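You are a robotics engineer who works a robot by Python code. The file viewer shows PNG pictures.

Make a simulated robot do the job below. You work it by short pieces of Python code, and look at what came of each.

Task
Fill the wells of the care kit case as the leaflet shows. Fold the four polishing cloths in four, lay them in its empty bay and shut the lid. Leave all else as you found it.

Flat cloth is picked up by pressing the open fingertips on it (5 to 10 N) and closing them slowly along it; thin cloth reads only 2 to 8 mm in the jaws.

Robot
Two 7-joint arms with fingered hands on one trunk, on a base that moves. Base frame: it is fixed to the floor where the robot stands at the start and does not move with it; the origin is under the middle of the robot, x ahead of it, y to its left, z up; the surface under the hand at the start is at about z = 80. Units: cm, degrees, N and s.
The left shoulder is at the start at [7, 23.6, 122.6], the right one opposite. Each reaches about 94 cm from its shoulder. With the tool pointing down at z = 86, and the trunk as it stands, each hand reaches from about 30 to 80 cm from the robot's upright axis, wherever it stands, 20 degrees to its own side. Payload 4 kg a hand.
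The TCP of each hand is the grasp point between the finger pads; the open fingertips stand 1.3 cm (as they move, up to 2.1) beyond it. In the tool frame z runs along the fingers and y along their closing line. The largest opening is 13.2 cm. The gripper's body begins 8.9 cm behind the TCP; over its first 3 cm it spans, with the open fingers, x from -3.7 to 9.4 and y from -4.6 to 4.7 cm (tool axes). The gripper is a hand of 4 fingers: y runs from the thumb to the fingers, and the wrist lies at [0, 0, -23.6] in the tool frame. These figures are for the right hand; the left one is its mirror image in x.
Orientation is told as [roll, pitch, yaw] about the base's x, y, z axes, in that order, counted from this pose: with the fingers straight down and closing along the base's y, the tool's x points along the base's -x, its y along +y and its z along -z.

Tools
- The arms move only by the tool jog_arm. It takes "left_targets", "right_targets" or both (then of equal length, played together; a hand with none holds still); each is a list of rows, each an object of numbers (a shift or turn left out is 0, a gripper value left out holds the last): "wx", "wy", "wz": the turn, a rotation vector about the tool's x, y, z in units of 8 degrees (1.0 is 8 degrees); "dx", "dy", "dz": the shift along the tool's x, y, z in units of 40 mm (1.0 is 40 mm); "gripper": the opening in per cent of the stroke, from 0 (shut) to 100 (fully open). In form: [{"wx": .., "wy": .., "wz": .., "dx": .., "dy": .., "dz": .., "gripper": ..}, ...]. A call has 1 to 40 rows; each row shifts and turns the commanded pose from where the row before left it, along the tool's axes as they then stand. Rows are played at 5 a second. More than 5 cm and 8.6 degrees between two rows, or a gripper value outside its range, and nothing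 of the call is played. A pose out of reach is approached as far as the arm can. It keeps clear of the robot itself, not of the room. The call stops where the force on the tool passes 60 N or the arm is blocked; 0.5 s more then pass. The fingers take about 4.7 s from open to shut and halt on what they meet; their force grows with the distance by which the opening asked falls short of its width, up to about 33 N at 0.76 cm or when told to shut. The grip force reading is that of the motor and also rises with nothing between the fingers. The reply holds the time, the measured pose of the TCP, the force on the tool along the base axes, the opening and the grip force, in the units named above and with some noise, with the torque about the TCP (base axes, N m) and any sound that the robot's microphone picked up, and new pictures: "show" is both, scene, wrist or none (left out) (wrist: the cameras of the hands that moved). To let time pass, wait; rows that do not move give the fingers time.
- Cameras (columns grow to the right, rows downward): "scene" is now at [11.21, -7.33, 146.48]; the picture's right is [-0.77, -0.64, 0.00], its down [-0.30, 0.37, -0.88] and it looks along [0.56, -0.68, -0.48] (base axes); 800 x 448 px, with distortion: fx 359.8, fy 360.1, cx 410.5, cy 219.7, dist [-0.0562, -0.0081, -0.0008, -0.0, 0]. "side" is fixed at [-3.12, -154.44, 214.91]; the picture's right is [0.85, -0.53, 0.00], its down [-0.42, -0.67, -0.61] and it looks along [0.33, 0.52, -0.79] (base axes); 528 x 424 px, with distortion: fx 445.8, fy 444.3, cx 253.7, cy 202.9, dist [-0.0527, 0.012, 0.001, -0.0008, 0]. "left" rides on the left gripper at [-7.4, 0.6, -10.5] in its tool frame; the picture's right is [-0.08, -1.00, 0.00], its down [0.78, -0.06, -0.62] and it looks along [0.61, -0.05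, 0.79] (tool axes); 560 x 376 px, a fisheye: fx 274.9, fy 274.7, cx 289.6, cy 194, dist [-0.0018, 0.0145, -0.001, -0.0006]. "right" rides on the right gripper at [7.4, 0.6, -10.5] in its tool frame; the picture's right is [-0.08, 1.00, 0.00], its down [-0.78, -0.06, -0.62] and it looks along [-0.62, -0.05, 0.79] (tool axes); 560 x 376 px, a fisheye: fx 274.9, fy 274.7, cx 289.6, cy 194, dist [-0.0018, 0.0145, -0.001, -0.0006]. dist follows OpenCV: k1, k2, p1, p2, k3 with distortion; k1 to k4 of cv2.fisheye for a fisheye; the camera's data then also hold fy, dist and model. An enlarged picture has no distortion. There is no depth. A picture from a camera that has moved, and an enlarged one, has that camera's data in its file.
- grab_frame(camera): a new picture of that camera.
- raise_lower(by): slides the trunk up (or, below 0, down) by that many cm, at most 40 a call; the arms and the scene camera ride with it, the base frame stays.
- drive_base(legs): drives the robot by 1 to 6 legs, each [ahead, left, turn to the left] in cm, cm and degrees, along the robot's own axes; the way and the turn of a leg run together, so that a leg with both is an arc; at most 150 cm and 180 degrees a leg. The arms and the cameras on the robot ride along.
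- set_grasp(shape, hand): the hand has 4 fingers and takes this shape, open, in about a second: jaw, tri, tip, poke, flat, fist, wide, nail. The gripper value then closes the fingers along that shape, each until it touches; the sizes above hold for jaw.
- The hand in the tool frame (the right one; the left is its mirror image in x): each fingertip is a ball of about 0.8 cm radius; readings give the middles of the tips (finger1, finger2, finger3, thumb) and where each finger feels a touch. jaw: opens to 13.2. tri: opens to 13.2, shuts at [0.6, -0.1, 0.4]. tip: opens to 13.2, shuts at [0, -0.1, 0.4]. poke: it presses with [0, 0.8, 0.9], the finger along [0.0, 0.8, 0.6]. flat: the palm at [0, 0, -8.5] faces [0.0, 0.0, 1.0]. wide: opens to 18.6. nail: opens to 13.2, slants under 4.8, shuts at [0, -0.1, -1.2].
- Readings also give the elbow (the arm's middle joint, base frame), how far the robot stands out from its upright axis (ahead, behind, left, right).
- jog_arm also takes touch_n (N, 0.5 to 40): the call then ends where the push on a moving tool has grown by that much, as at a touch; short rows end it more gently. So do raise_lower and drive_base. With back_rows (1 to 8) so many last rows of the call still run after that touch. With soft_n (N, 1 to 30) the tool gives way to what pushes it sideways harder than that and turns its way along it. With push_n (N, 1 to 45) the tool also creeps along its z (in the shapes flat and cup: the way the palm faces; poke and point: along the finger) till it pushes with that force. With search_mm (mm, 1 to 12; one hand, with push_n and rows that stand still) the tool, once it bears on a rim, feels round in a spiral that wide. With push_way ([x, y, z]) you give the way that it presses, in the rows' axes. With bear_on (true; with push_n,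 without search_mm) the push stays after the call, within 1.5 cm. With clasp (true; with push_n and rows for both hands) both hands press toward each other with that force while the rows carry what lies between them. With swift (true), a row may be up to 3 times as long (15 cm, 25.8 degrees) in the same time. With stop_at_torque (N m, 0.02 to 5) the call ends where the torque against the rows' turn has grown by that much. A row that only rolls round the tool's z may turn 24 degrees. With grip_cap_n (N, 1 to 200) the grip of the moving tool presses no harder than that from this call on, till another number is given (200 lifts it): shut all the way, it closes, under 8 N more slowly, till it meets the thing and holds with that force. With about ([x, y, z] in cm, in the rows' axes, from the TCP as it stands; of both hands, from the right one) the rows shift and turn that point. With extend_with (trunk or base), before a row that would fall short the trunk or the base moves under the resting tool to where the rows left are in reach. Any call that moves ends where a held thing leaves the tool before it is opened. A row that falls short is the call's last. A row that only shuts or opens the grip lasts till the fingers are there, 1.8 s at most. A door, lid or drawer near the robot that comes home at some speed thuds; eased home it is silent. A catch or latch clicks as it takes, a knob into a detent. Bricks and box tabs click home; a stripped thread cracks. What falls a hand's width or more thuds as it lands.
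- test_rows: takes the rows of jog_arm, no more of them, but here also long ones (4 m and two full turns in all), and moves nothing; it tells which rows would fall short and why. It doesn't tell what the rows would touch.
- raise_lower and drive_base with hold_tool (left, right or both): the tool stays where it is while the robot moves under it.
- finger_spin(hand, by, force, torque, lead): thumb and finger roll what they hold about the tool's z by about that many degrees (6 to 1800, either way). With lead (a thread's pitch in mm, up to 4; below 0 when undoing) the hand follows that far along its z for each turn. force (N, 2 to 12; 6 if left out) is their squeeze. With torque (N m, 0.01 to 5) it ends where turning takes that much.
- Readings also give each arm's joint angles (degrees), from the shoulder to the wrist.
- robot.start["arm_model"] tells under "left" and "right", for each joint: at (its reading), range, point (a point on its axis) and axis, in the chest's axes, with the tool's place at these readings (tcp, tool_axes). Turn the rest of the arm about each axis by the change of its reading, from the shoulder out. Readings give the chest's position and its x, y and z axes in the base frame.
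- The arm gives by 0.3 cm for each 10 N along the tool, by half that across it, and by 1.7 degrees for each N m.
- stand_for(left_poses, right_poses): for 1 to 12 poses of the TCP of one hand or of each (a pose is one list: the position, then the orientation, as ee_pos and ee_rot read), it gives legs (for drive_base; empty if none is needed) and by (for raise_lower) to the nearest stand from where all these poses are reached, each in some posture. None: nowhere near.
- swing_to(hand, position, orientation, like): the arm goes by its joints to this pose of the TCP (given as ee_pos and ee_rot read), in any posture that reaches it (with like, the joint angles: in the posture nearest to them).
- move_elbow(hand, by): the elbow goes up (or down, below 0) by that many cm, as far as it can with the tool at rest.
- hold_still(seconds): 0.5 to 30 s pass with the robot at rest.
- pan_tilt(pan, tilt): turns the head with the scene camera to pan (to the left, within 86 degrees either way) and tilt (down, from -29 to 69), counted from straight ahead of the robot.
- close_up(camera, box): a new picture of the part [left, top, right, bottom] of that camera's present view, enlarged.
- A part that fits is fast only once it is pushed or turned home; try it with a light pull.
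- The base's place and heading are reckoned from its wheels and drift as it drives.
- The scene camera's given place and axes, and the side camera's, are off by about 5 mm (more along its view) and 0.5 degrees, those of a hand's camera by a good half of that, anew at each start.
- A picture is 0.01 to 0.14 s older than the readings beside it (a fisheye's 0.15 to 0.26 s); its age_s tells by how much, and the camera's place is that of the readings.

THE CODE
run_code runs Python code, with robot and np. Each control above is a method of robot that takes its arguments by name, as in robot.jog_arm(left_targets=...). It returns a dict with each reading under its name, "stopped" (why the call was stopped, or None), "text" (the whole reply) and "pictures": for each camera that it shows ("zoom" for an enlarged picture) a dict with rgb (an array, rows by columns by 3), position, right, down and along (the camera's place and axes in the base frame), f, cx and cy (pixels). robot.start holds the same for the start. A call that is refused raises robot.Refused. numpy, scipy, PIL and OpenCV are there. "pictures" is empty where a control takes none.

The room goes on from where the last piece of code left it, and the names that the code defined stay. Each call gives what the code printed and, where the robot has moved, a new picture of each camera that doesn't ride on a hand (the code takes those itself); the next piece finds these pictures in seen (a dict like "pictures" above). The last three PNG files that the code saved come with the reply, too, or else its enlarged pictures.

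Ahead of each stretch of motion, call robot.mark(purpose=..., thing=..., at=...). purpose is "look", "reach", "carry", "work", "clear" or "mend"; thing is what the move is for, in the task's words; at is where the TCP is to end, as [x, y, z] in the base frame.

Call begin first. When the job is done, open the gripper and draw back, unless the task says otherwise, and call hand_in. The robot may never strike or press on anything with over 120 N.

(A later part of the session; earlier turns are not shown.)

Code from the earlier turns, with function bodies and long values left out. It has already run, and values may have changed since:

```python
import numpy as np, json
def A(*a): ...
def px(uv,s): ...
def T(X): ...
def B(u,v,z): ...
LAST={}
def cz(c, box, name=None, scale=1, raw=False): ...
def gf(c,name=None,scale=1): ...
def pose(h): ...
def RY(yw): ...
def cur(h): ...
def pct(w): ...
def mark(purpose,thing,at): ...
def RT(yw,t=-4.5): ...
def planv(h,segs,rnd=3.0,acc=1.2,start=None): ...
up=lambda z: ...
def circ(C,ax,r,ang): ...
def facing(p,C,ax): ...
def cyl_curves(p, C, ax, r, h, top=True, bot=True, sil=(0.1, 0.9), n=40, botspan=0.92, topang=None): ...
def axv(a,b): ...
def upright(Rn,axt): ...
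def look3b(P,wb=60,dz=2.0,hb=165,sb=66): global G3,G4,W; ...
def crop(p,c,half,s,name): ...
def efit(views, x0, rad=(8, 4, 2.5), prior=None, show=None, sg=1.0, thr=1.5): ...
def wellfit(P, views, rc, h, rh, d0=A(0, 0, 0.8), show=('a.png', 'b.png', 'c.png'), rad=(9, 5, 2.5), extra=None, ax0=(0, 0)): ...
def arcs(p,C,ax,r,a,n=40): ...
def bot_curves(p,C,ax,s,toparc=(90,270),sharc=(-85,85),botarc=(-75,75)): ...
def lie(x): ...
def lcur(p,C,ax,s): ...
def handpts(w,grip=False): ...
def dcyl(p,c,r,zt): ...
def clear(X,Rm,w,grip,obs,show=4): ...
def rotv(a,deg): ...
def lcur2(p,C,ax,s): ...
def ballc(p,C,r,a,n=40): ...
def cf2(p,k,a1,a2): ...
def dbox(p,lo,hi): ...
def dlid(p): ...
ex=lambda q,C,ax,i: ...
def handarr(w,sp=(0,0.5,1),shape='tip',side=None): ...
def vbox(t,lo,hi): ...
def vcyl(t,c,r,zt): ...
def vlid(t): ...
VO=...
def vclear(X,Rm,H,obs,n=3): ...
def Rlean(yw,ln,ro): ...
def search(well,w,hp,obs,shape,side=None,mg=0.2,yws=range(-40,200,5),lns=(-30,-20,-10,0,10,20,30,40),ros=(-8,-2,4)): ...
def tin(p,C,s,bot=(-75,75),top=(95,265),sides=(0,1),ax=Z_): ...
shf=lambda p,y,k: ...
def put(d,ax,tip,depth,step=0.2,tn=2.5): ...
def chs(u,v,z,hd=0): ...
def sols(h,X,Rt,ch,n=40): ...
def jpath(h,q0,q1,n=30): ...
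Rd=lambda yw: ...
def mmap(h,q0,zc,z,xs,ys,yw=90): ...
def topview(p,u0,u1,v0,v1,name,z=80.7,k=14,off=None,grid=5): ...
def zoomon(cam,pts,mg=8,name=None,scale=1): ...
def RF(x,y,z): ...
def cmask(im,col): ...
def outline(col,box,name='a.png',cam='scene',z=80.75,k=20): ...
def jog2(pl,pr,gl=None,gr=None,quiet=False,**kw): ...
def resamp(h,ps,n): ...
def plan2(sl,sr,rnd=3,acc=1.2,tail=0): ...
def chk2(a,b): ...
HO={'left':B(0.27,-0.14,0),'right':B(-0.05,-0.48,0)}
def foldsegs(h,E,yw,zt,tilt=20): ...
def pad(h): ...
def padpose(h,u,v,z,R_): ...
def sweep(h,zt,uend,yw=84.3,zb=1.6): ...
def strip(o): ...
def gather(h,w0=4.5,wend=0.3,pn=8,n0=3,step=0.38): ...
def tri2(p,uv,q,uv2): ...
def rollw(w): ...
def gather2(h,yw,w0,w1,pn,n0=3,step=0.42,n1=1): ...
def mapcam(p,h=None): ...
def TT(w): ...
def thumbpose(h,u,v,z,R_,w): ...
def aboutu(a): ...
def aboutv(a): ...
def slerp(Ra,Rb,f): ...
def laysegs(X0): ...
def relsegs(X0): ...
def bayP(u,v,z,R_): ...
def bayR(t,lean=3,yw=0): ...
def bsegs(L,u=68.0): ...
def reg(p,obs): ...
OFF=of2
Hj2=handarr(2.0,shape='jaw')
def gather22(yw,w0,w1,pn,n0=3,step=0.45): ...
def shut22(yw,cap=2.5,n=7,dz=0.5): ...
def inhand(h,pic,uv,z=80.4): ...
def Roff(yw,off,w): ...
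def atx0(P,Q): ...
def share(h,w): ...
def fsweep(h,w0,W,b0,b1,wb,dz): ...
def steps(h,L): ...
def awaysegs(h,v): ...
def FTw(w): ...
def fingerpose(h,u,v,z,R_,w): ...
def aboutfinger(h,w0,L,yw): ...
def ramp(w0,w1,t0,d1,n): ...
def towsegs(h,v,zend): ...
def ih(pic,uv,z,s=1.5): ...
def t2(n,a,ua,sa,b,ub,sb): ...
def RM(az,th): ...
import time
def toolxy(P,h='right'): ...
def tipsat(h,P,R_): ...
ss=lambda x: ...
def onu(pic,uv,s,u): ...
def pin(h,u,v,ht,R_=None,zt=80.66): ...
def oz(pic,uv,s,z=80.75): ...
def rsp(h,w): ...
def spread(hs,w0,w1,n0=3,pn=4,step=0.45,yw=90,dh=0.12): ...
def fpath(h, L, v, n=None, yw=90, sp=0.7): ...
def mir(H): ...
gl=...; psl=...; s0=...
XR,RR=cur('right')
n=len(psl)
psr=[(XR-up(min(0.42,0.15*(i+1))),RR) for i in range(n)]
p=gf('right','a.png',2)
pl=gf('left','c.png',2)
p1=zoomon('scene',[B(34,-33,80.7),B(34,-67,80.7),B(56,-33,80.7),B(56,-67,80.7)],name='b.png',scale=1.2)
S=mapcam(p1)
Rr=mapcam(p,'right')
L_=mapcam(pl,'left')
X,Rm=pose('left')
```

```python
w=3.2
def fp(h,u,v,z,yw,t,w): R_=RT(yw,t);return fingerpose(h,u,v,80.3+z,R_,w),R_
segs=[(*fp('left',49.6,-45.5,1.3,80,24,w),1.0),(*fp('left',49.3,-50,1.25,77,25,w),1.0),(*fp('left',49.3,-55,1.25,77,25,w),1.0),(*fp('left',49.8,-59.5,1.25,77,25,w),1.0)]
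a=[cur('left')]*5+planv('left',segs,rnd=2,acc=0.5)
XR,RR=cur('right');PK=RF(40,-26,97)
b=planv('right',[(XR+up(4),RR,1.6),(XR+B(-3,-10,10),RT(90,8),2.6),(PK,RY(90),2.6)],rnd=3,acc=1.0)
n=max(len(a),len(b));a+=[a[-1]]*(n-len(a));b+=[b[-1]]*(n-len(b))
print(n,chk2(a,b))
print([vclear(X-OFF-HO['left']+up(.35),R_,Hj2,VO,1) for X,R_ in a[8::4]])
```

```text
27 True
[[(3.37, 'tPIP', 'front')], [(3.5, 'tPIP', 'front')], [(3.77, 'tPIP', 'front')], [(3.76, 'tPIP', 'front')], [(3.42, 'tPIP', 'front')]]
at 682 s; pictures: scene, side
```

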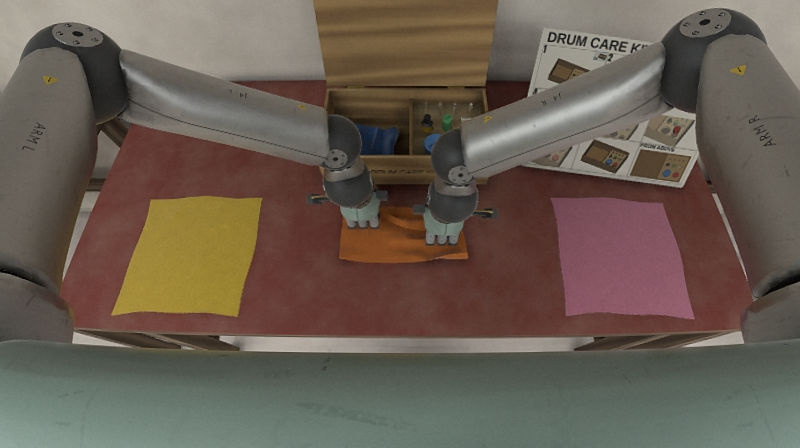

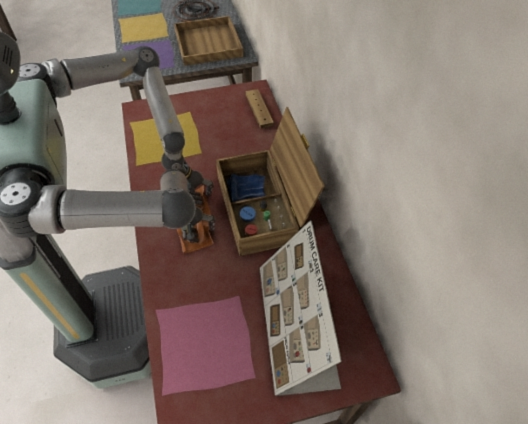

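```python
mark('work','orange polishing cloth',a[-1][0])
k=15
r=jog2(a[:k],b[:k],[pct(w)]+[None]*(k-1),[None]*k)
pl=gf('left','c.png',2)
p1=zoomon('scene',[B(34,-33,80.7),B(34,-67,80.7),B(56,-33,80.7),B(56,-67,80.7)],name='b.png',scale=1.2)
p2=zoomon('side',[B(40,-42,80.7),B(40,-64,80.7),B(54,-42,80.7),B(54,-64,80.7)],name='a.png',scale=1.5)
```

```text
t=685.8 stopped=None
 left T=[ 51.61 -50.17  82.95] rot=[-24.7    0.1   77.93] F=[-0.44  0.07  0.5 ] w=3.14 gf=0.0 q=[  84   14 -123  100  -48  -34  -21]
 right T=[ 39.93 -78.73  96.8 ] rot=[ 0.    0.   89.83] F=[-0.31  0.64  0.1 ] w=4.64 gf=0.0 q=[ 108   54 -123  128  -69   -2  -20]
 left joints allow a turn about the tool's z of: [170.0, -360.0]
 right joints allow a turn about the tool's z of: [190.0, -150.0]
at 686 s; pictures: scene, side, c.png, b.png, a.png
```

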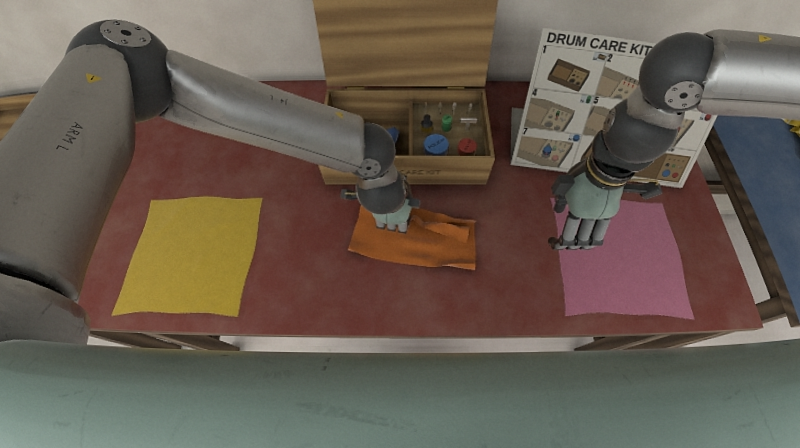

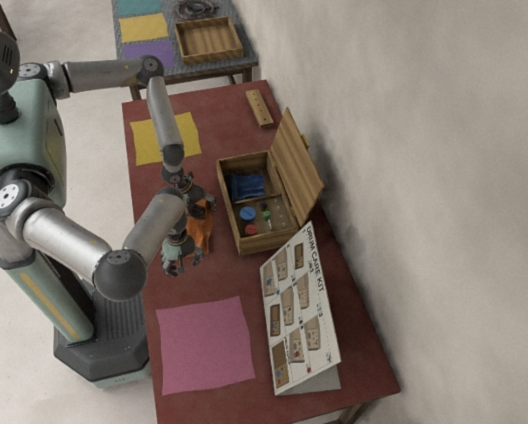

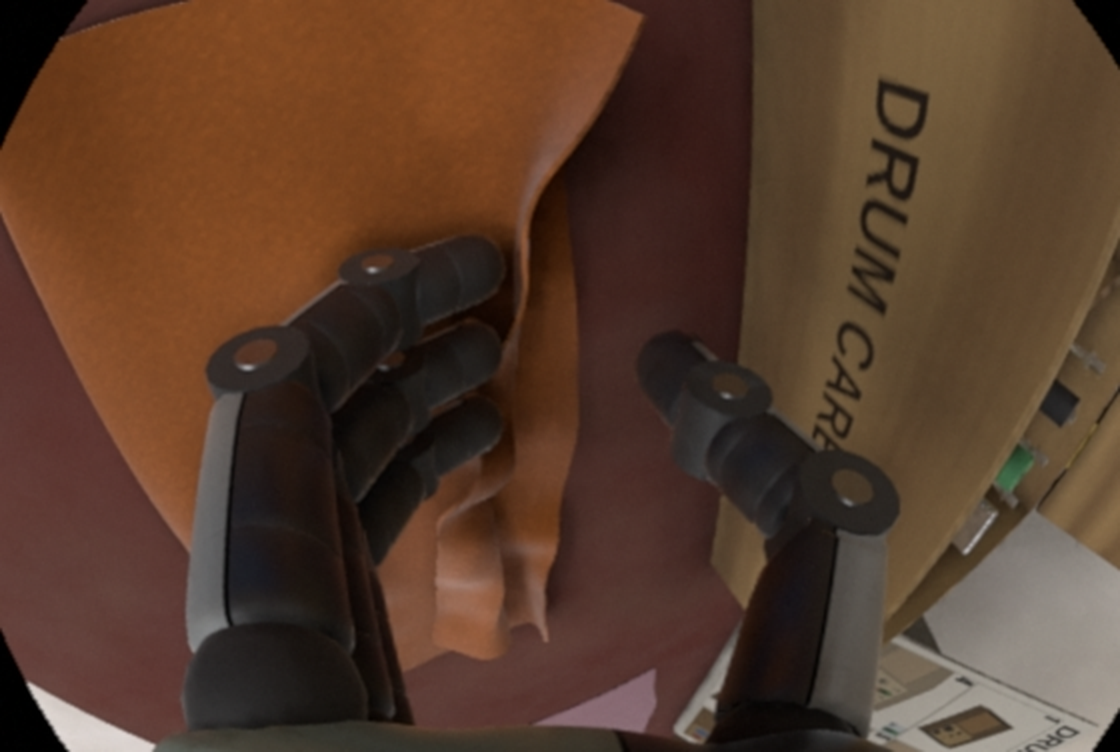

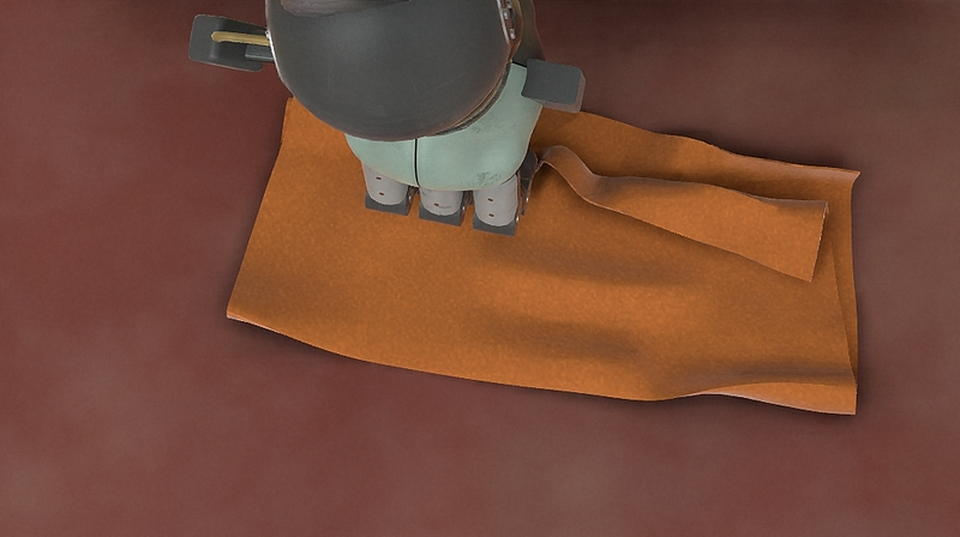

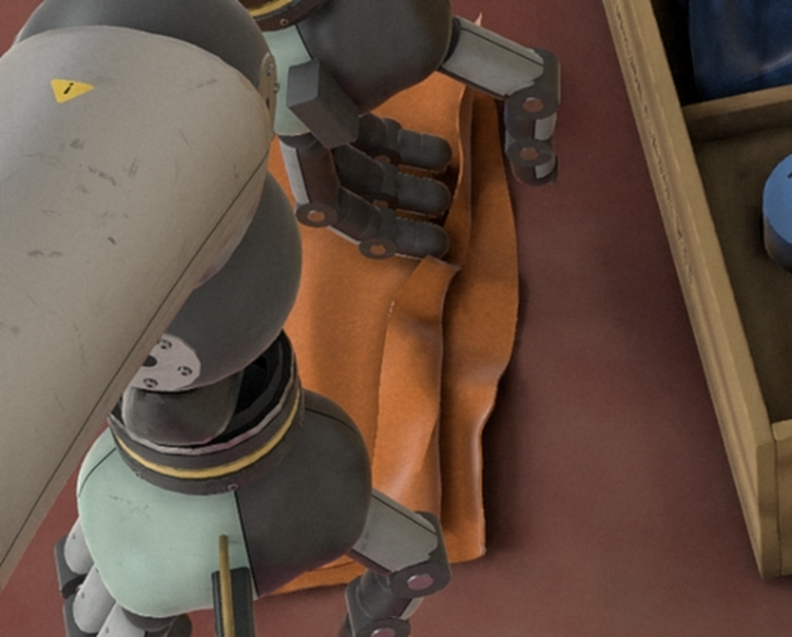

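```python
S=mapcam(p1);L_=mapcam(pl,'left')
print('hem edge',[oz(S,uv,1.2,z).tolist() for uv,z in(((540,162),82.4),((580,195),82),((640,217),81.6),((720,245),81.3),((811,281),81.0))])
print('apex',[oz(S,uv,1.2,81.5).tolist() for uv in((560,146),(600,176),(690,183),(770,198),(828,202))])
print('fold',[oz(S,uv,1.2,81.2).tolist() for uv in((227,316),(350,358),(480,382),(650,400),(856,414))],'NL',oz(S,(288,99),1.2,81),'FR',oz(S,(859,172),1.2,81))
X,Rm=pose('left');print([T(X+Rm@A(*t)-OFF-HO['left']).round(2).tolist() for t in LAST['left_fingertips']])
# test the two-hand pose
def fp1(h,u,v,z,yw,t,w,x): R_=RT(yw,t);return fingerpose(h,u,v,80.3+z,R_,w)-R_[:,0]*x,R_
for (ua,va,ta,ya) in ((44.5,-41.5,22,80),(44.5,-41.5,30,90),(44.5,-41.3,30,105),(45,-41.3,35,90)):
    An=fp1('left',ua,va,1.0,ya,ta,3.2,2.3)
    Pl=fp1('right',48.9,-51.2,1.3,80,20,3.2,2.3)
    a,b=plan2([(An[0]+up(2),An[1],2),(*An,1)],[(Pl[0]+B(-2,-6,6),Pl[1],3),(Pl[0]+B(-2,0,1),Pl[1],2),(*Pl,1)])
    print(ua,va,ta,ya,T(An[0]),T(Pl[0]),chk2(a,b))
```

```text
hem edge [[48.68, -51.66, 82.4], [47.25, -53.41, 82.0], [46.36, -56.04, 81.6], [45.14, -59.51, 81.3], [43.54, -63.41, 81.0]]
apex [[49.97, -52.57, 81.5], [48.45, -54.33, 81.5], [48.09, -58.32, 81.5], [47.33, -61.82, 81.5], [47.13, -64.36, 81.5]]
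fold [[41.87, -38.23, 81.2], [39.93, -43.59, 81.2], [38.84, -49.11, 81.2], [38.02, -56.23, 81.2], [37.38, -64.8, 81.2]] NL [ 52.73 -40.13  81.  ] FR [ 48.88 -65.96  81.  ]
[[50.02, -46.58, 81.51], [49.41, -48.76, 81.52], [48.9, -51.05, 81.49], [53.85, -49.69, 83.65]]
44.5 -41.5 22 80 [ 47.15 -40.57  82.66] [ 51.28 -50.62  82.89] True
44.5 -41.5 30 90 [ 46.58 -40.18  82.93] [ 51.28 -50.62  82.89] True
44.5 -41.3 30 105 [ 45.92 -39.59  82.93] [ 51.28 -50.62  82.89] True
45 -41.3 35 90 [ 46.93 -39.98  83.09] [ 51.28 -50.62  82.89] True
at 686 s; pictures: scene, side
```

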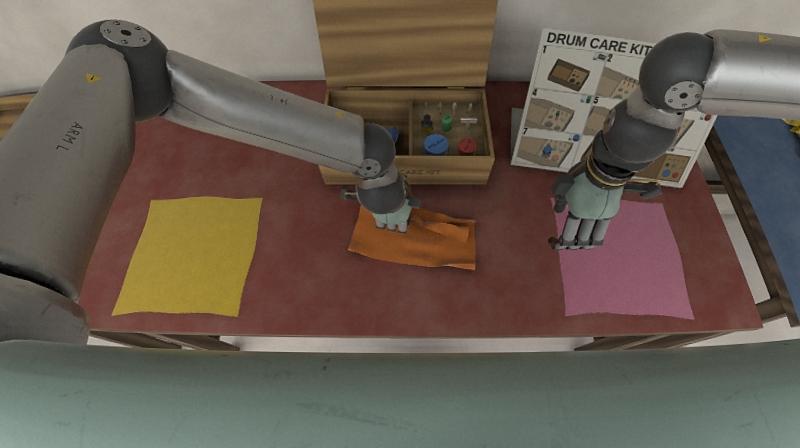

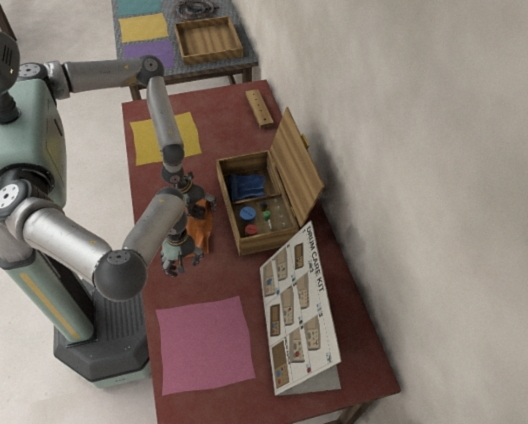

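```python
An=fp1('left',44.5,-41.3,0.93,90,30,3.2,2.3)
Pl=fp1('right',45.5,-53.2,3.2,80,20,3.2,2.3)
XL,RL=cur('left')
a=planv('left',[(XL+B(-1.2,1.5,1.3),RL,1.2),(An[0]+up(1.8),An[1],1.8),(An[0]+up(0.4),An[1],0.8),(*An,0.3)],rnd=1.0,acc=0.8)
b=planv('right',[(Pl[0]+B(-1.5,-8,5),Pl[1],2.4),(*Pl,1.4)],rnd=4,acc=0.8)
b=[cur('right')]*2+b
n=max(len(a),len(b));a+=[a[-1]]*(n-len(a));b+=[b[-1]]*(n-len(b))
print(n,chk2(a,b))
mark('work','orange polishing cloth',An[0])
r=jog2(a,b,[None]*n,[pct(3.2)]+[None]*(n-1))
p=gf('right','a.png',2)
p2=zoomon('side',[B(40,-42,80.7),B(40,-66,80.7),B(54,-42,80.7),B(54,-66,80.7)],name='c.png',scale=1.5)
pl=gf('left','b.png',2)
```

```text
20 True
t=690.8 stopped=None
 left T=[ 46.62 -39.97  82.8 ] rot=[-29.8    0.    89.93] F=[-0.37  0.83  2.7 ] w=3.1 gf=0.1 q=[  81   27 -126  115  -50  -53  -10]
 right T=[ 48.04 -52.64  84.74] rot=[-19.8   -0.1   80.13] F=[-0.25  0.45  0.  ] w=3.07 gf=0.0 q=[  86    3 -120   97  -66  -27   15]
 left joints allow a turn about the tool's z of: [180.0, -360.0]
 right joints allow a turn about the tool's z of: [160.0, -200.0]
at 691 s; pictures: scene, side, a.png, c.png, b.png
```

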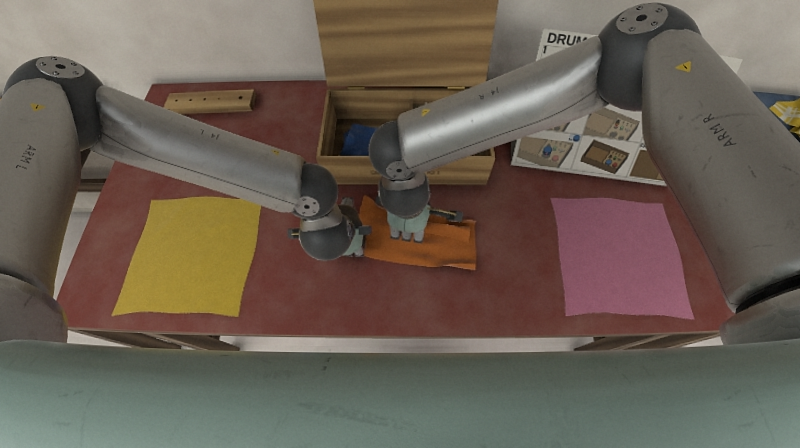

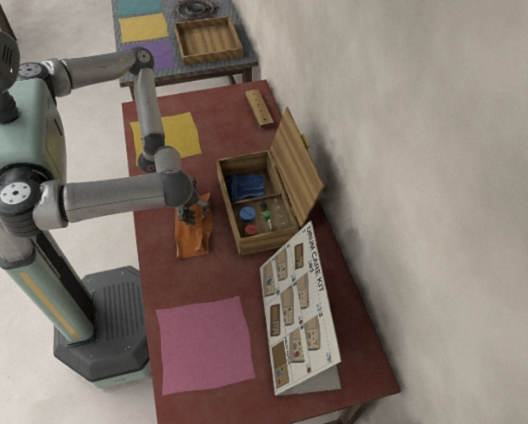

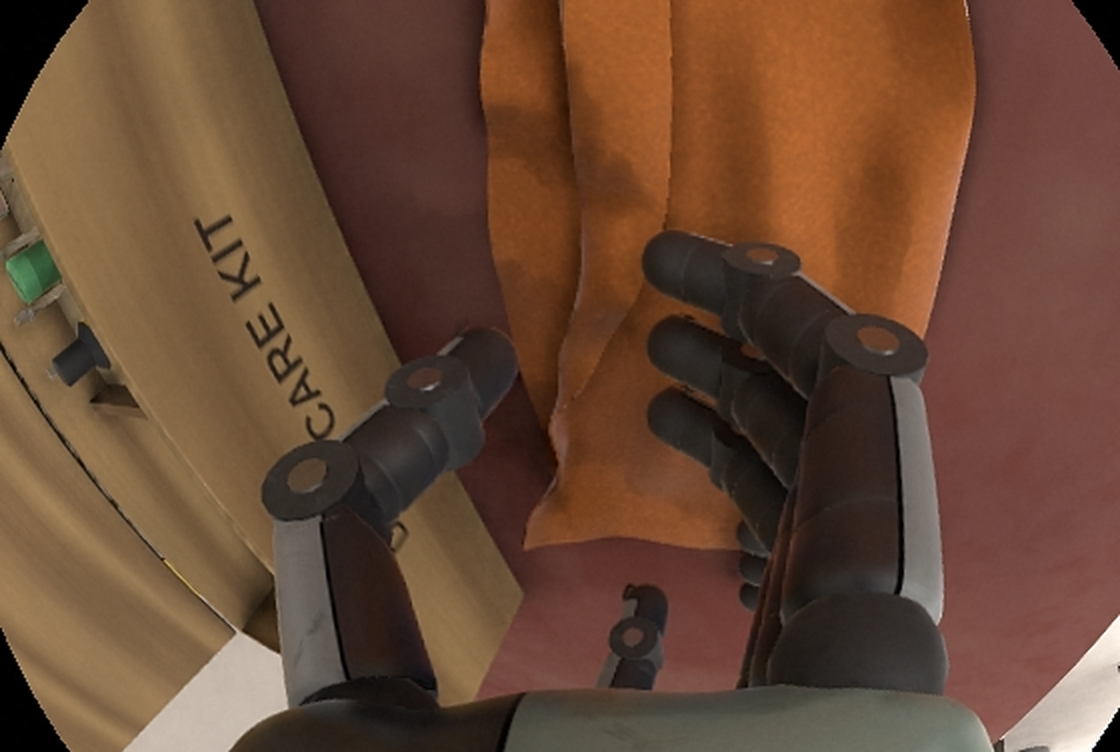

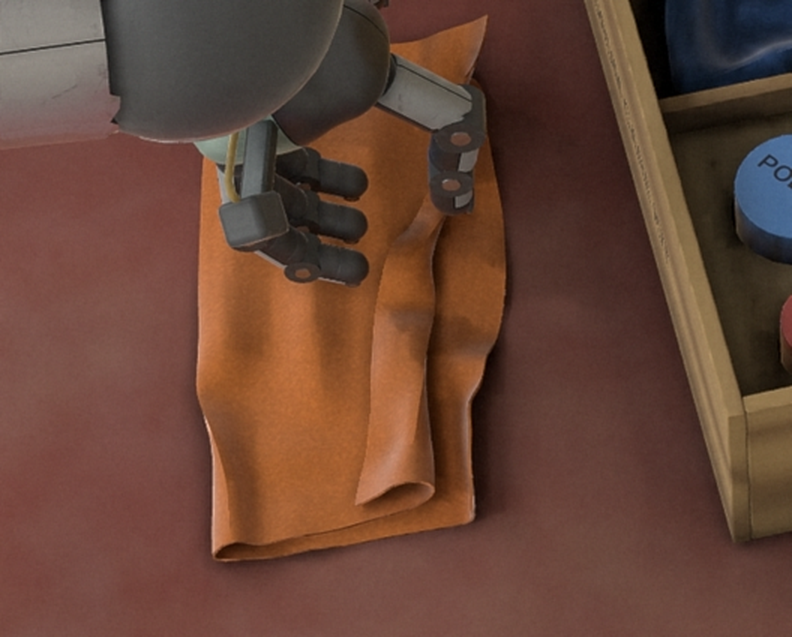

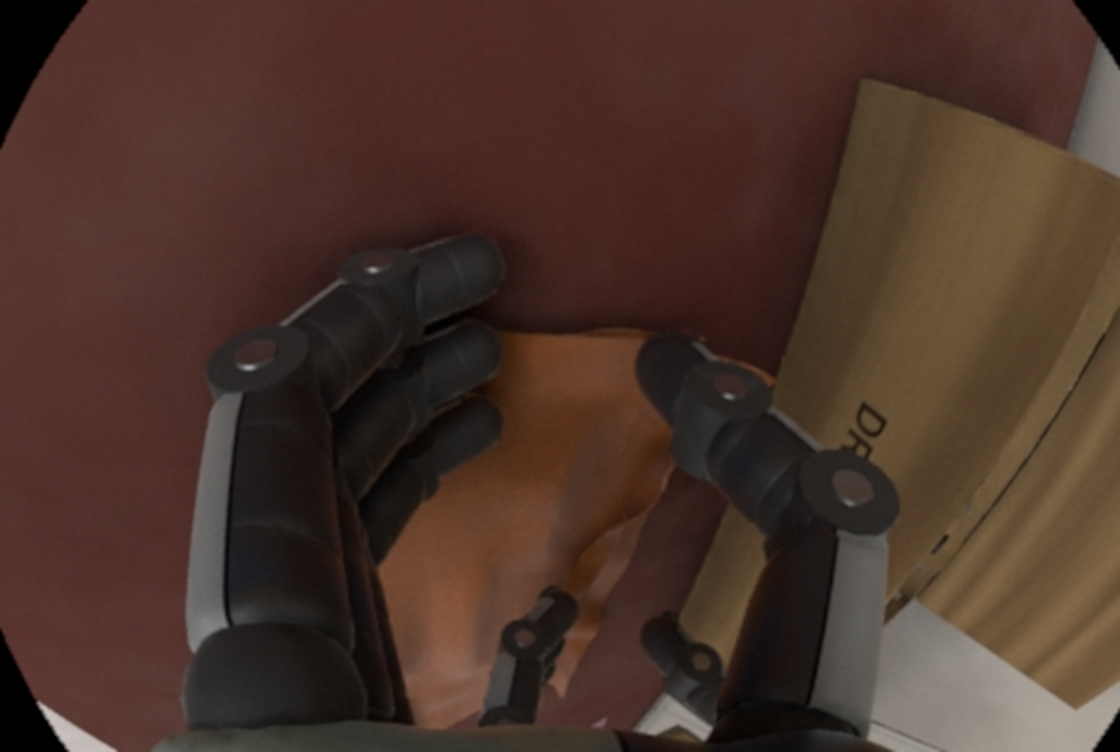

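```python
pz=cz('right',[240,90,400,250],'a.png',1.5)
plz=cz('left',[255,215,375,345],'b.png',1.5)
p1=zoomon('scene',[B(42,-44,80.7),B(42,-67,80.7),B(54,-44,80.7),B(54,-67,80.7)],name='c.png',scale=1.2)
```

```text
at 691 s; pictures: a.png, b.png, c.png
```

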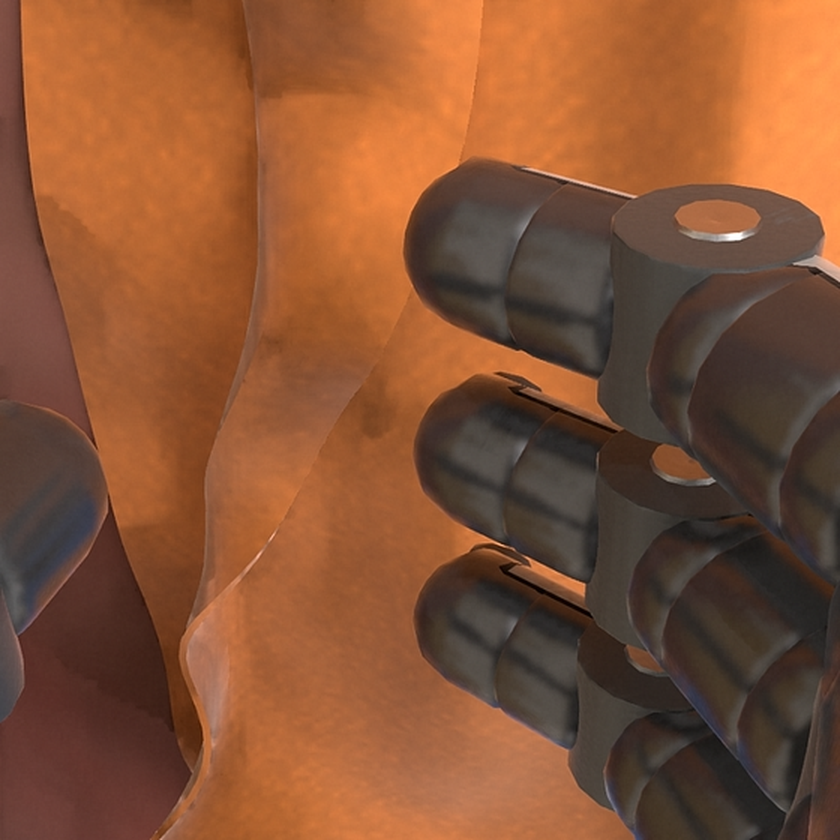

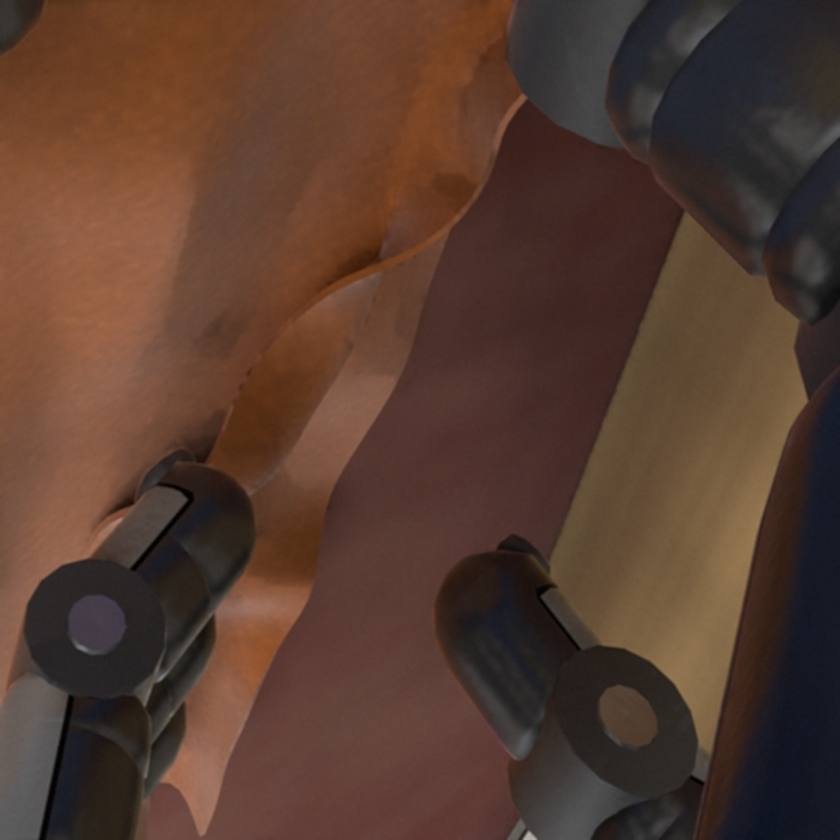

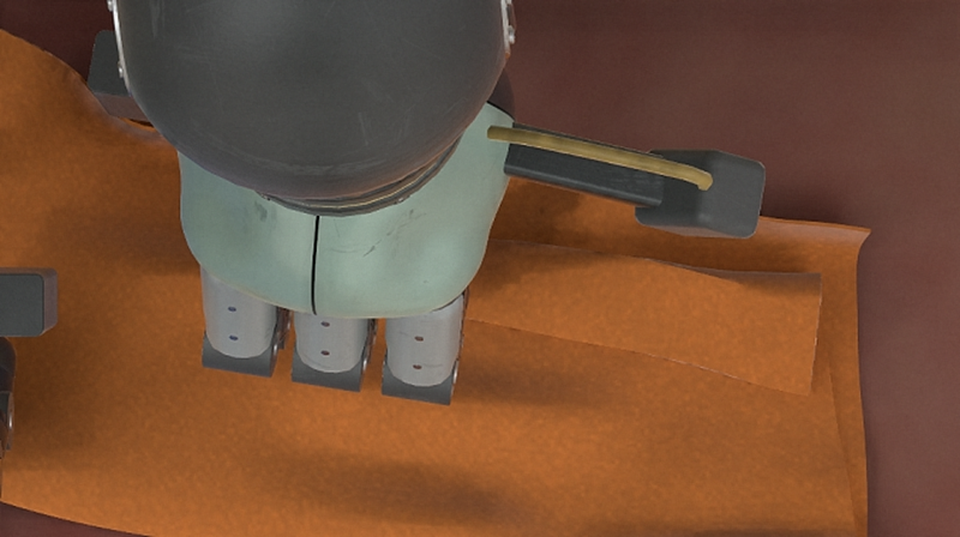

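```python
Rz_=mapcam(pz,'right');Lz=mapcam(plz,'left')
def polyl(P,n=200):
    P=np.array(P,float);s=np.r_[0,np.cumsum(np.linalg.norm(np.diff(P,axis=0),axis=1))];q=np.linspace(0,s[-1],n);return np.c_[np.interp(q,s,P[:,0]),np.interp(q,s,P[:,1])]
cl=polyl([(523,100),(500,135),(488,175),(465,210),(430,242),(385,265),(335,287),(295,318),(262,358),(235,400),(215,445)])
def mcurve(pa,uv,pb,cb,s=1.5):
    o=[]
    for q in cb:
        P,e=tri2(pa,px(uv,s),pb,px(q,s));o.append((e,*T(P)))
    o=np.array(o);o=o[(o[:,3]>80.3)&(o[:,3]<84)];return o[o[:,0].argmin()].round(2) if len(o) else None
for uv in((200,775),(203,715),(183,650),(215,602),(255,562),(285,520),(325,435),(370,372),(410,300)):
    print(uv,mcurve(Rz_,uv,Lz,cl))
print('apex',[oz(Rz_,uv,1.5,81.4).tolist() for uv in((203,590),(207,470),(250,340),(256,100),(243,5))])
S=mapcam(p1);print([oz(S,uv,1.2,81.5).tolist() for uv in((490,242),(640,257),(820,274))],oz(S,(810,394),1.2,81),oz(S,(470,321),1.2,81.2))
```

```text
(200, 775) [  0.28  51.54 -44.82  82.98]
(203, 715) [  0.01  51.42 -45.67  82.54]
(183, 650) [  0.    51.43 -46.86  82.42]
(215, 602) [  0.01  50.64 -47.78  82.41]
(255, 562) [  0.    49.99 -48.29  82.15]
(285, 520) [  0.    49.5  -48.8   81.89]
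(325, 435) [  0.   48.7 -50.   81.7]
(370, 372) [  0.01  47.77 -51.08  82.06]
(410, 300) [  0.71  47.28 -51.72  81.54]
apex [[51.43, -47.16, 81.4], [50.71, -49.31, 81.4], [49.52, -51.27, 81.4], [48.63, -54.23, 81.4], [48.51, -55.25, 81.4]]
[[48.23, -55.07, 81.5], [47.74, -59.3, 81.5], [47.19, -64.34, 81.5]] [ 43.72 -63.86  81.  ] [ 45.89 -54.47  81.2 ]
at 691 s; pictures: none, as the robot has not moved
```

```python
An=fp1('right',40.3,-61.8,0.9,82,27,3.2,-2.3)
XR,RR=cur('right')
b=planv('right',[(An[0]+up(2.0),An[1],2.0),(An[0]+up(0.4),An[1],0.8),(*An,0.3)],rnd=1.5,acc=0.9)
XL,RL=cur('left');w=3.1
f3=lambda u,v,z,yw=68,t=24:fp1('left',u,v,z,yw,t,w,2.3)
a=[cur('left')]*2+planv('left',[(XL+up(1.3),RL,0.9),(*f3(47.5,-44.2,1.8,74,25),1.3),(*f3(49.7,-46.3,1.2),1.0),(*f3(49.3,-49.5,1.2),0.9),(*f3(48.6,-52,1.2),0.9),(*f3(48.1,-55,1.2),0.9),(*f3(47.8,-57.8,1.2),0.9)],rnd=1.2,acc=0.6)
n=max(len(a),len(b));print(len(a),len(b));a+=[a[-1]]*(n-len(a));b+=[b[-1]]*(n-len(b))
ok=chk2(a,b);print(n,ok,T(a[-1][0]),T(b[-1][0]))
print([vclear(X-OFF-HO['left']+up(.35),R_,Hj2,VO,1) for X,R_ in a[8::4]])
def handpts(h,X,R_):
    H=Hj2 if h=='left' else mir(Hj2);return X+H[0]@R_.T,H[1],H[2]
def hh(pa,pb):
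    P,r1,n1=handpts('left',*pa);Q,r2,n2=handpts('right',*pb);D=np.linalg.norm(P[:,None]-Q[None],axis=2)-r1[:,None]-r2[None];i,j=np.unravel_index(D.argmin(),D.shape);return round(D[i,j],2),n1[i],n2[j]
print([hh(x,y) for x,y in list(zip(a,b))[::4]],hh(a[-1],b[-1]));print(sorted(set(Hj2[2])))
```

```text
29 13
29 True [ 50.71 -57.38  82.91] [ 41.8  -65.67  82.74]
[[(6.43, 'tPIP', 'front')], [(3.98, 'tPIP', 'front')], [(2.77, 'tPIP', 'front')], [(3.48, 'tPIP', 'front')], [(4.11, 'tPIP', 'front')], [(4.46, 'tPIP', 'front')]]
[(np.float64(4.26), 'wrist', 'wrist'), (np.float64(9.08), 'wrist', 'wrist'), (np.float64(15.58), 'wrist', 'wrist'), (np.float64(15.41), 'wrist', 'wrist'), (np.float64(13.55), 'wrist', 'wrist'), (np.float64(10.3), 'wrist', 'wrist'), (np.float64(7.18), 'wrist', 'wrist'), (np.float64(4.74), 'wrist', 'wrist')] (np.float64(4.74), 'wrist', 'wrist')
['cam', 'fDIP', 'fPIP', 'fl1', 'fl2', 'fl3', 'fnail', 'ftip', 'sideDIP', 'sidePIP', 'sidel1', 'sidel2', 'sidel3', 'sidenail', 'sidetip', 'tDIP', 'tPIP', 'tl1', 'tl2', 'tl3', 'tnail', 'ttip', 'wrist']
at 691 s; pictures: scene, side
```

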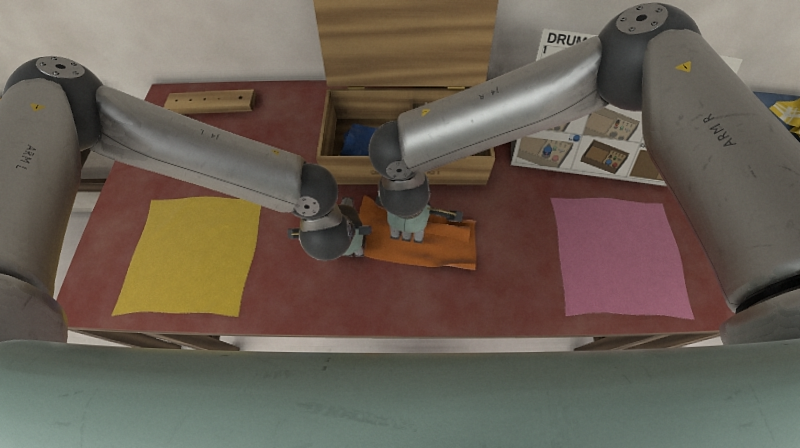

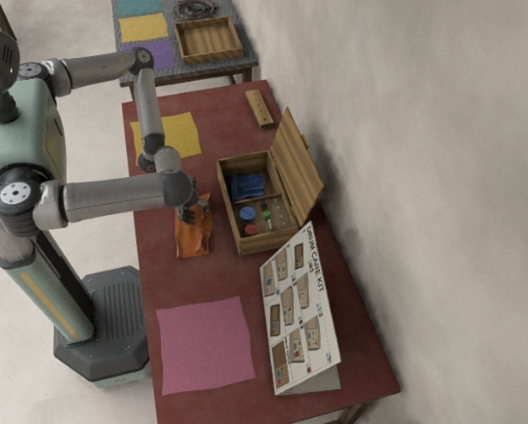

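```python
mark('work','orange polishing cloth',a[-2][0])
r=jog2(a[:-2],b[:-2])
pl=gf('left','c.png',2);p=gf('right','b.png',2)
p2=zoomon('side',[B(38,-42,80.7),B(38,-66,80.7),B(54,-42,80.7),B(54,-66,80.7)],name='a.png',scale=1.5)
```

```text
t=696.8 stopped=None
 left T=[ 50.91 -56.1   82.83] rot=[-24.     0.4   68.13] F=[-0.62  0.64  0.3 ] w=3.17 gf=0.0 q=[  82    8 -120   95  -47  -32  -30]
 right T=[ 41.91 -65.8   82.69] rot=[-26.8   -0.2   81.73] F=[-0.09  0.6   0.9 ] w=3.07 gf=0.1 q=[  81   22 -126  119  -65  -52   15]
 left joints allow a turn about the tool's z of: [160.0, -360.0]
 right joints allow a turn about the tool's z of: [170.0, -200.0]
at 697 s; pictures: scene, side, c.png, b.png, a.png
```

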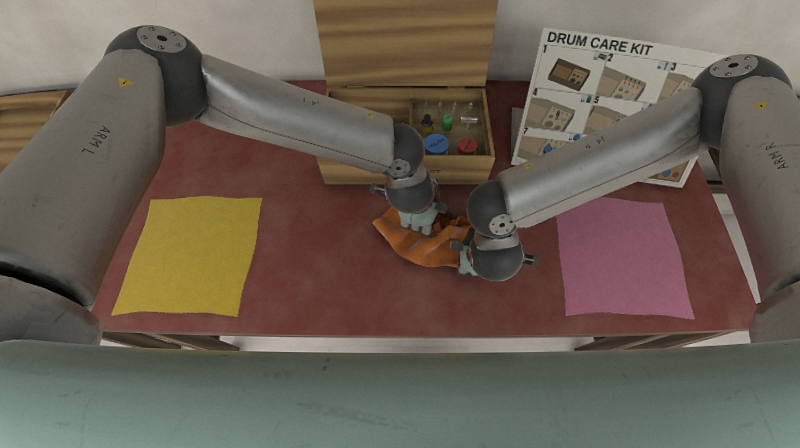

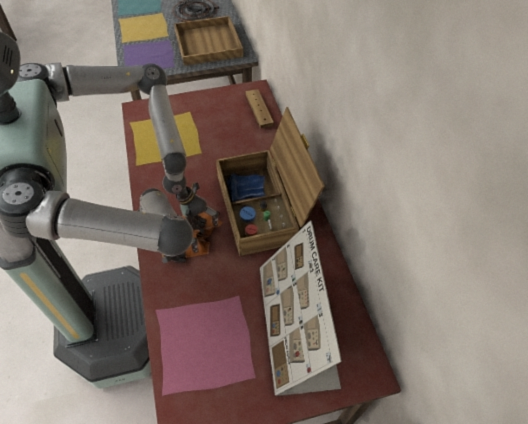

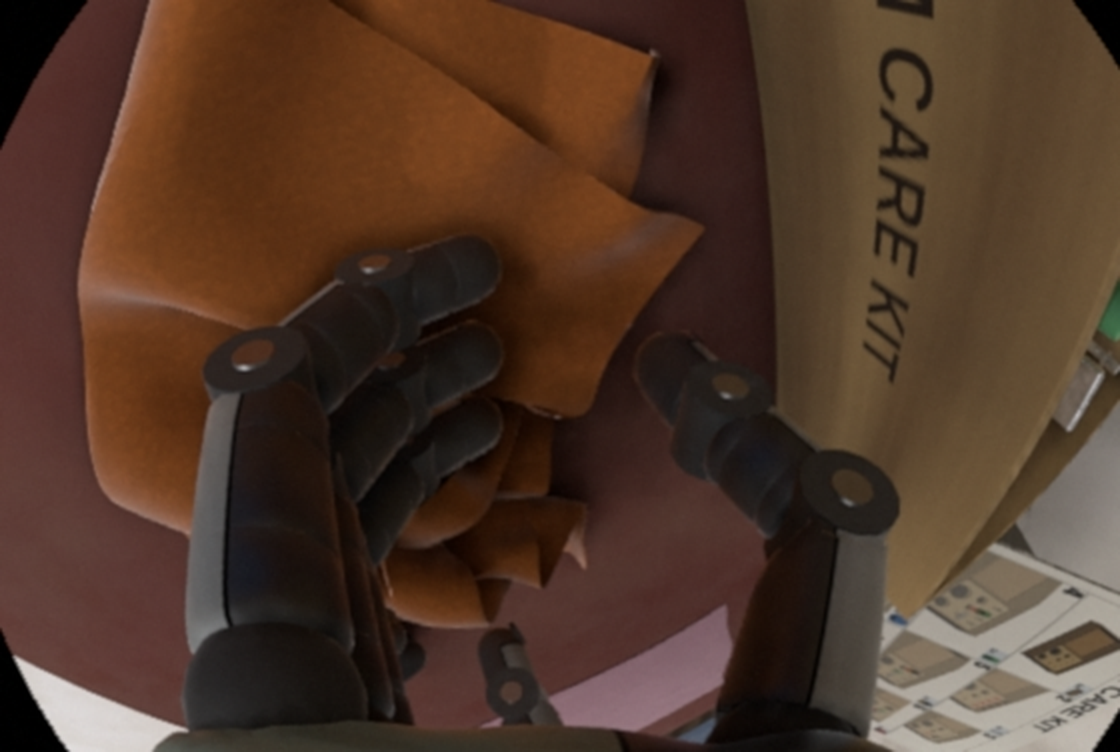

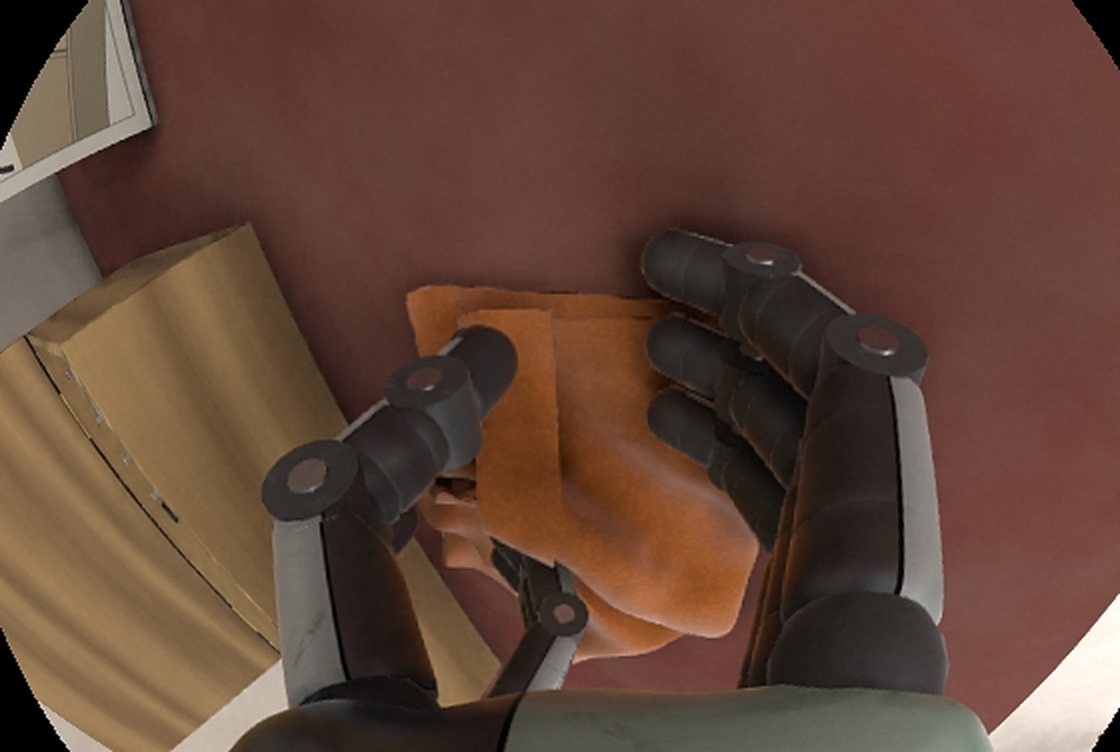

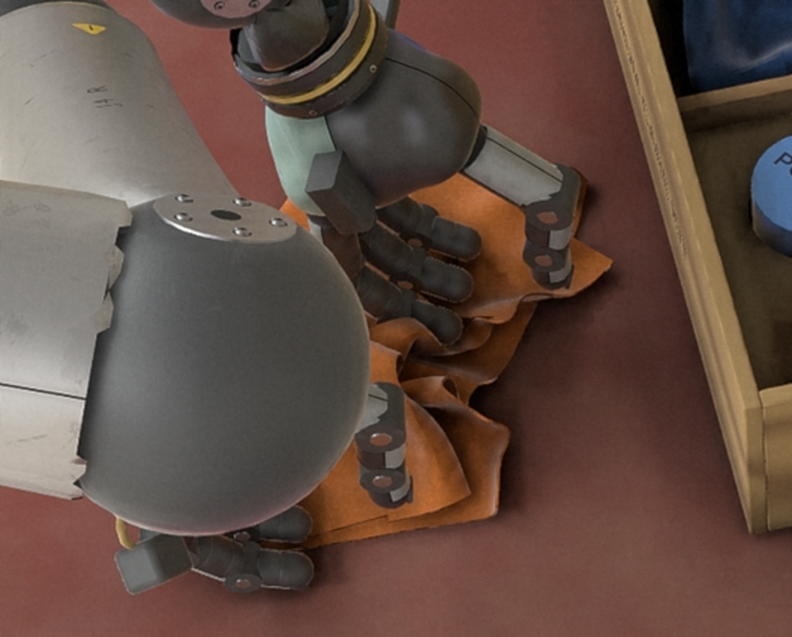

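```python
XL,RL=cur('left');XR,RR=cur('right')
GL=B(44,-43,91);GR=B(38,-64,88.5)
a,b=plan2([(XL+B(-0.3,2.0,1.5),RL,1.0),(XL+B(-1.5,5,5.5),RT(64,15),1.8),(GL,RT(58,0),2.0)],[(XR+up(2.2),RR,0.9),(GR,RT(86,0),1.4)],rnd=2,acc=0.7,tail=1)
print(len(a),chk2(a,b),min(hh(x,y)[0] for x,y in zip(a,b)))
mark('mend','orange polishing cloth',GL)
r=jog2(a,b)
pl=gf('left','c.png',2);p=gf('right','b.png',2)
p1=zoomon('scene',[B(34,-36,80.7),B(34,-68,80.7),B(57,-36,80.7),B(57,-68,80.7)],name='a.png',scale=1.2)
```

```text
16 True 5.94
t=700.4 stopped=None
 left T=[ 44.05 -42.95  90.9 ] rot=[ 0.    0.2  58.03] F=[-0.54  0.04  0.2 ] w=3.17 gf=0.0 q=[  96   23 -118  110  -64   -3  -37]
 right T=[ 38.24 -64.16  88.44] rot=[ 0.2  -0.4  85.63] F=[-0.09  0.29 -0.1 ] w=3.07 gf=0.1 q=[  88   29 -114  119  -68  -13    2]
 left joints allow a turn about the tool's z of: [140.0, -210.0]
 right joints allow a turn about the tool's z of: [170.0, -180.0]
at 700 s; pictures: scene, side, c.png, b.png, a.png
```

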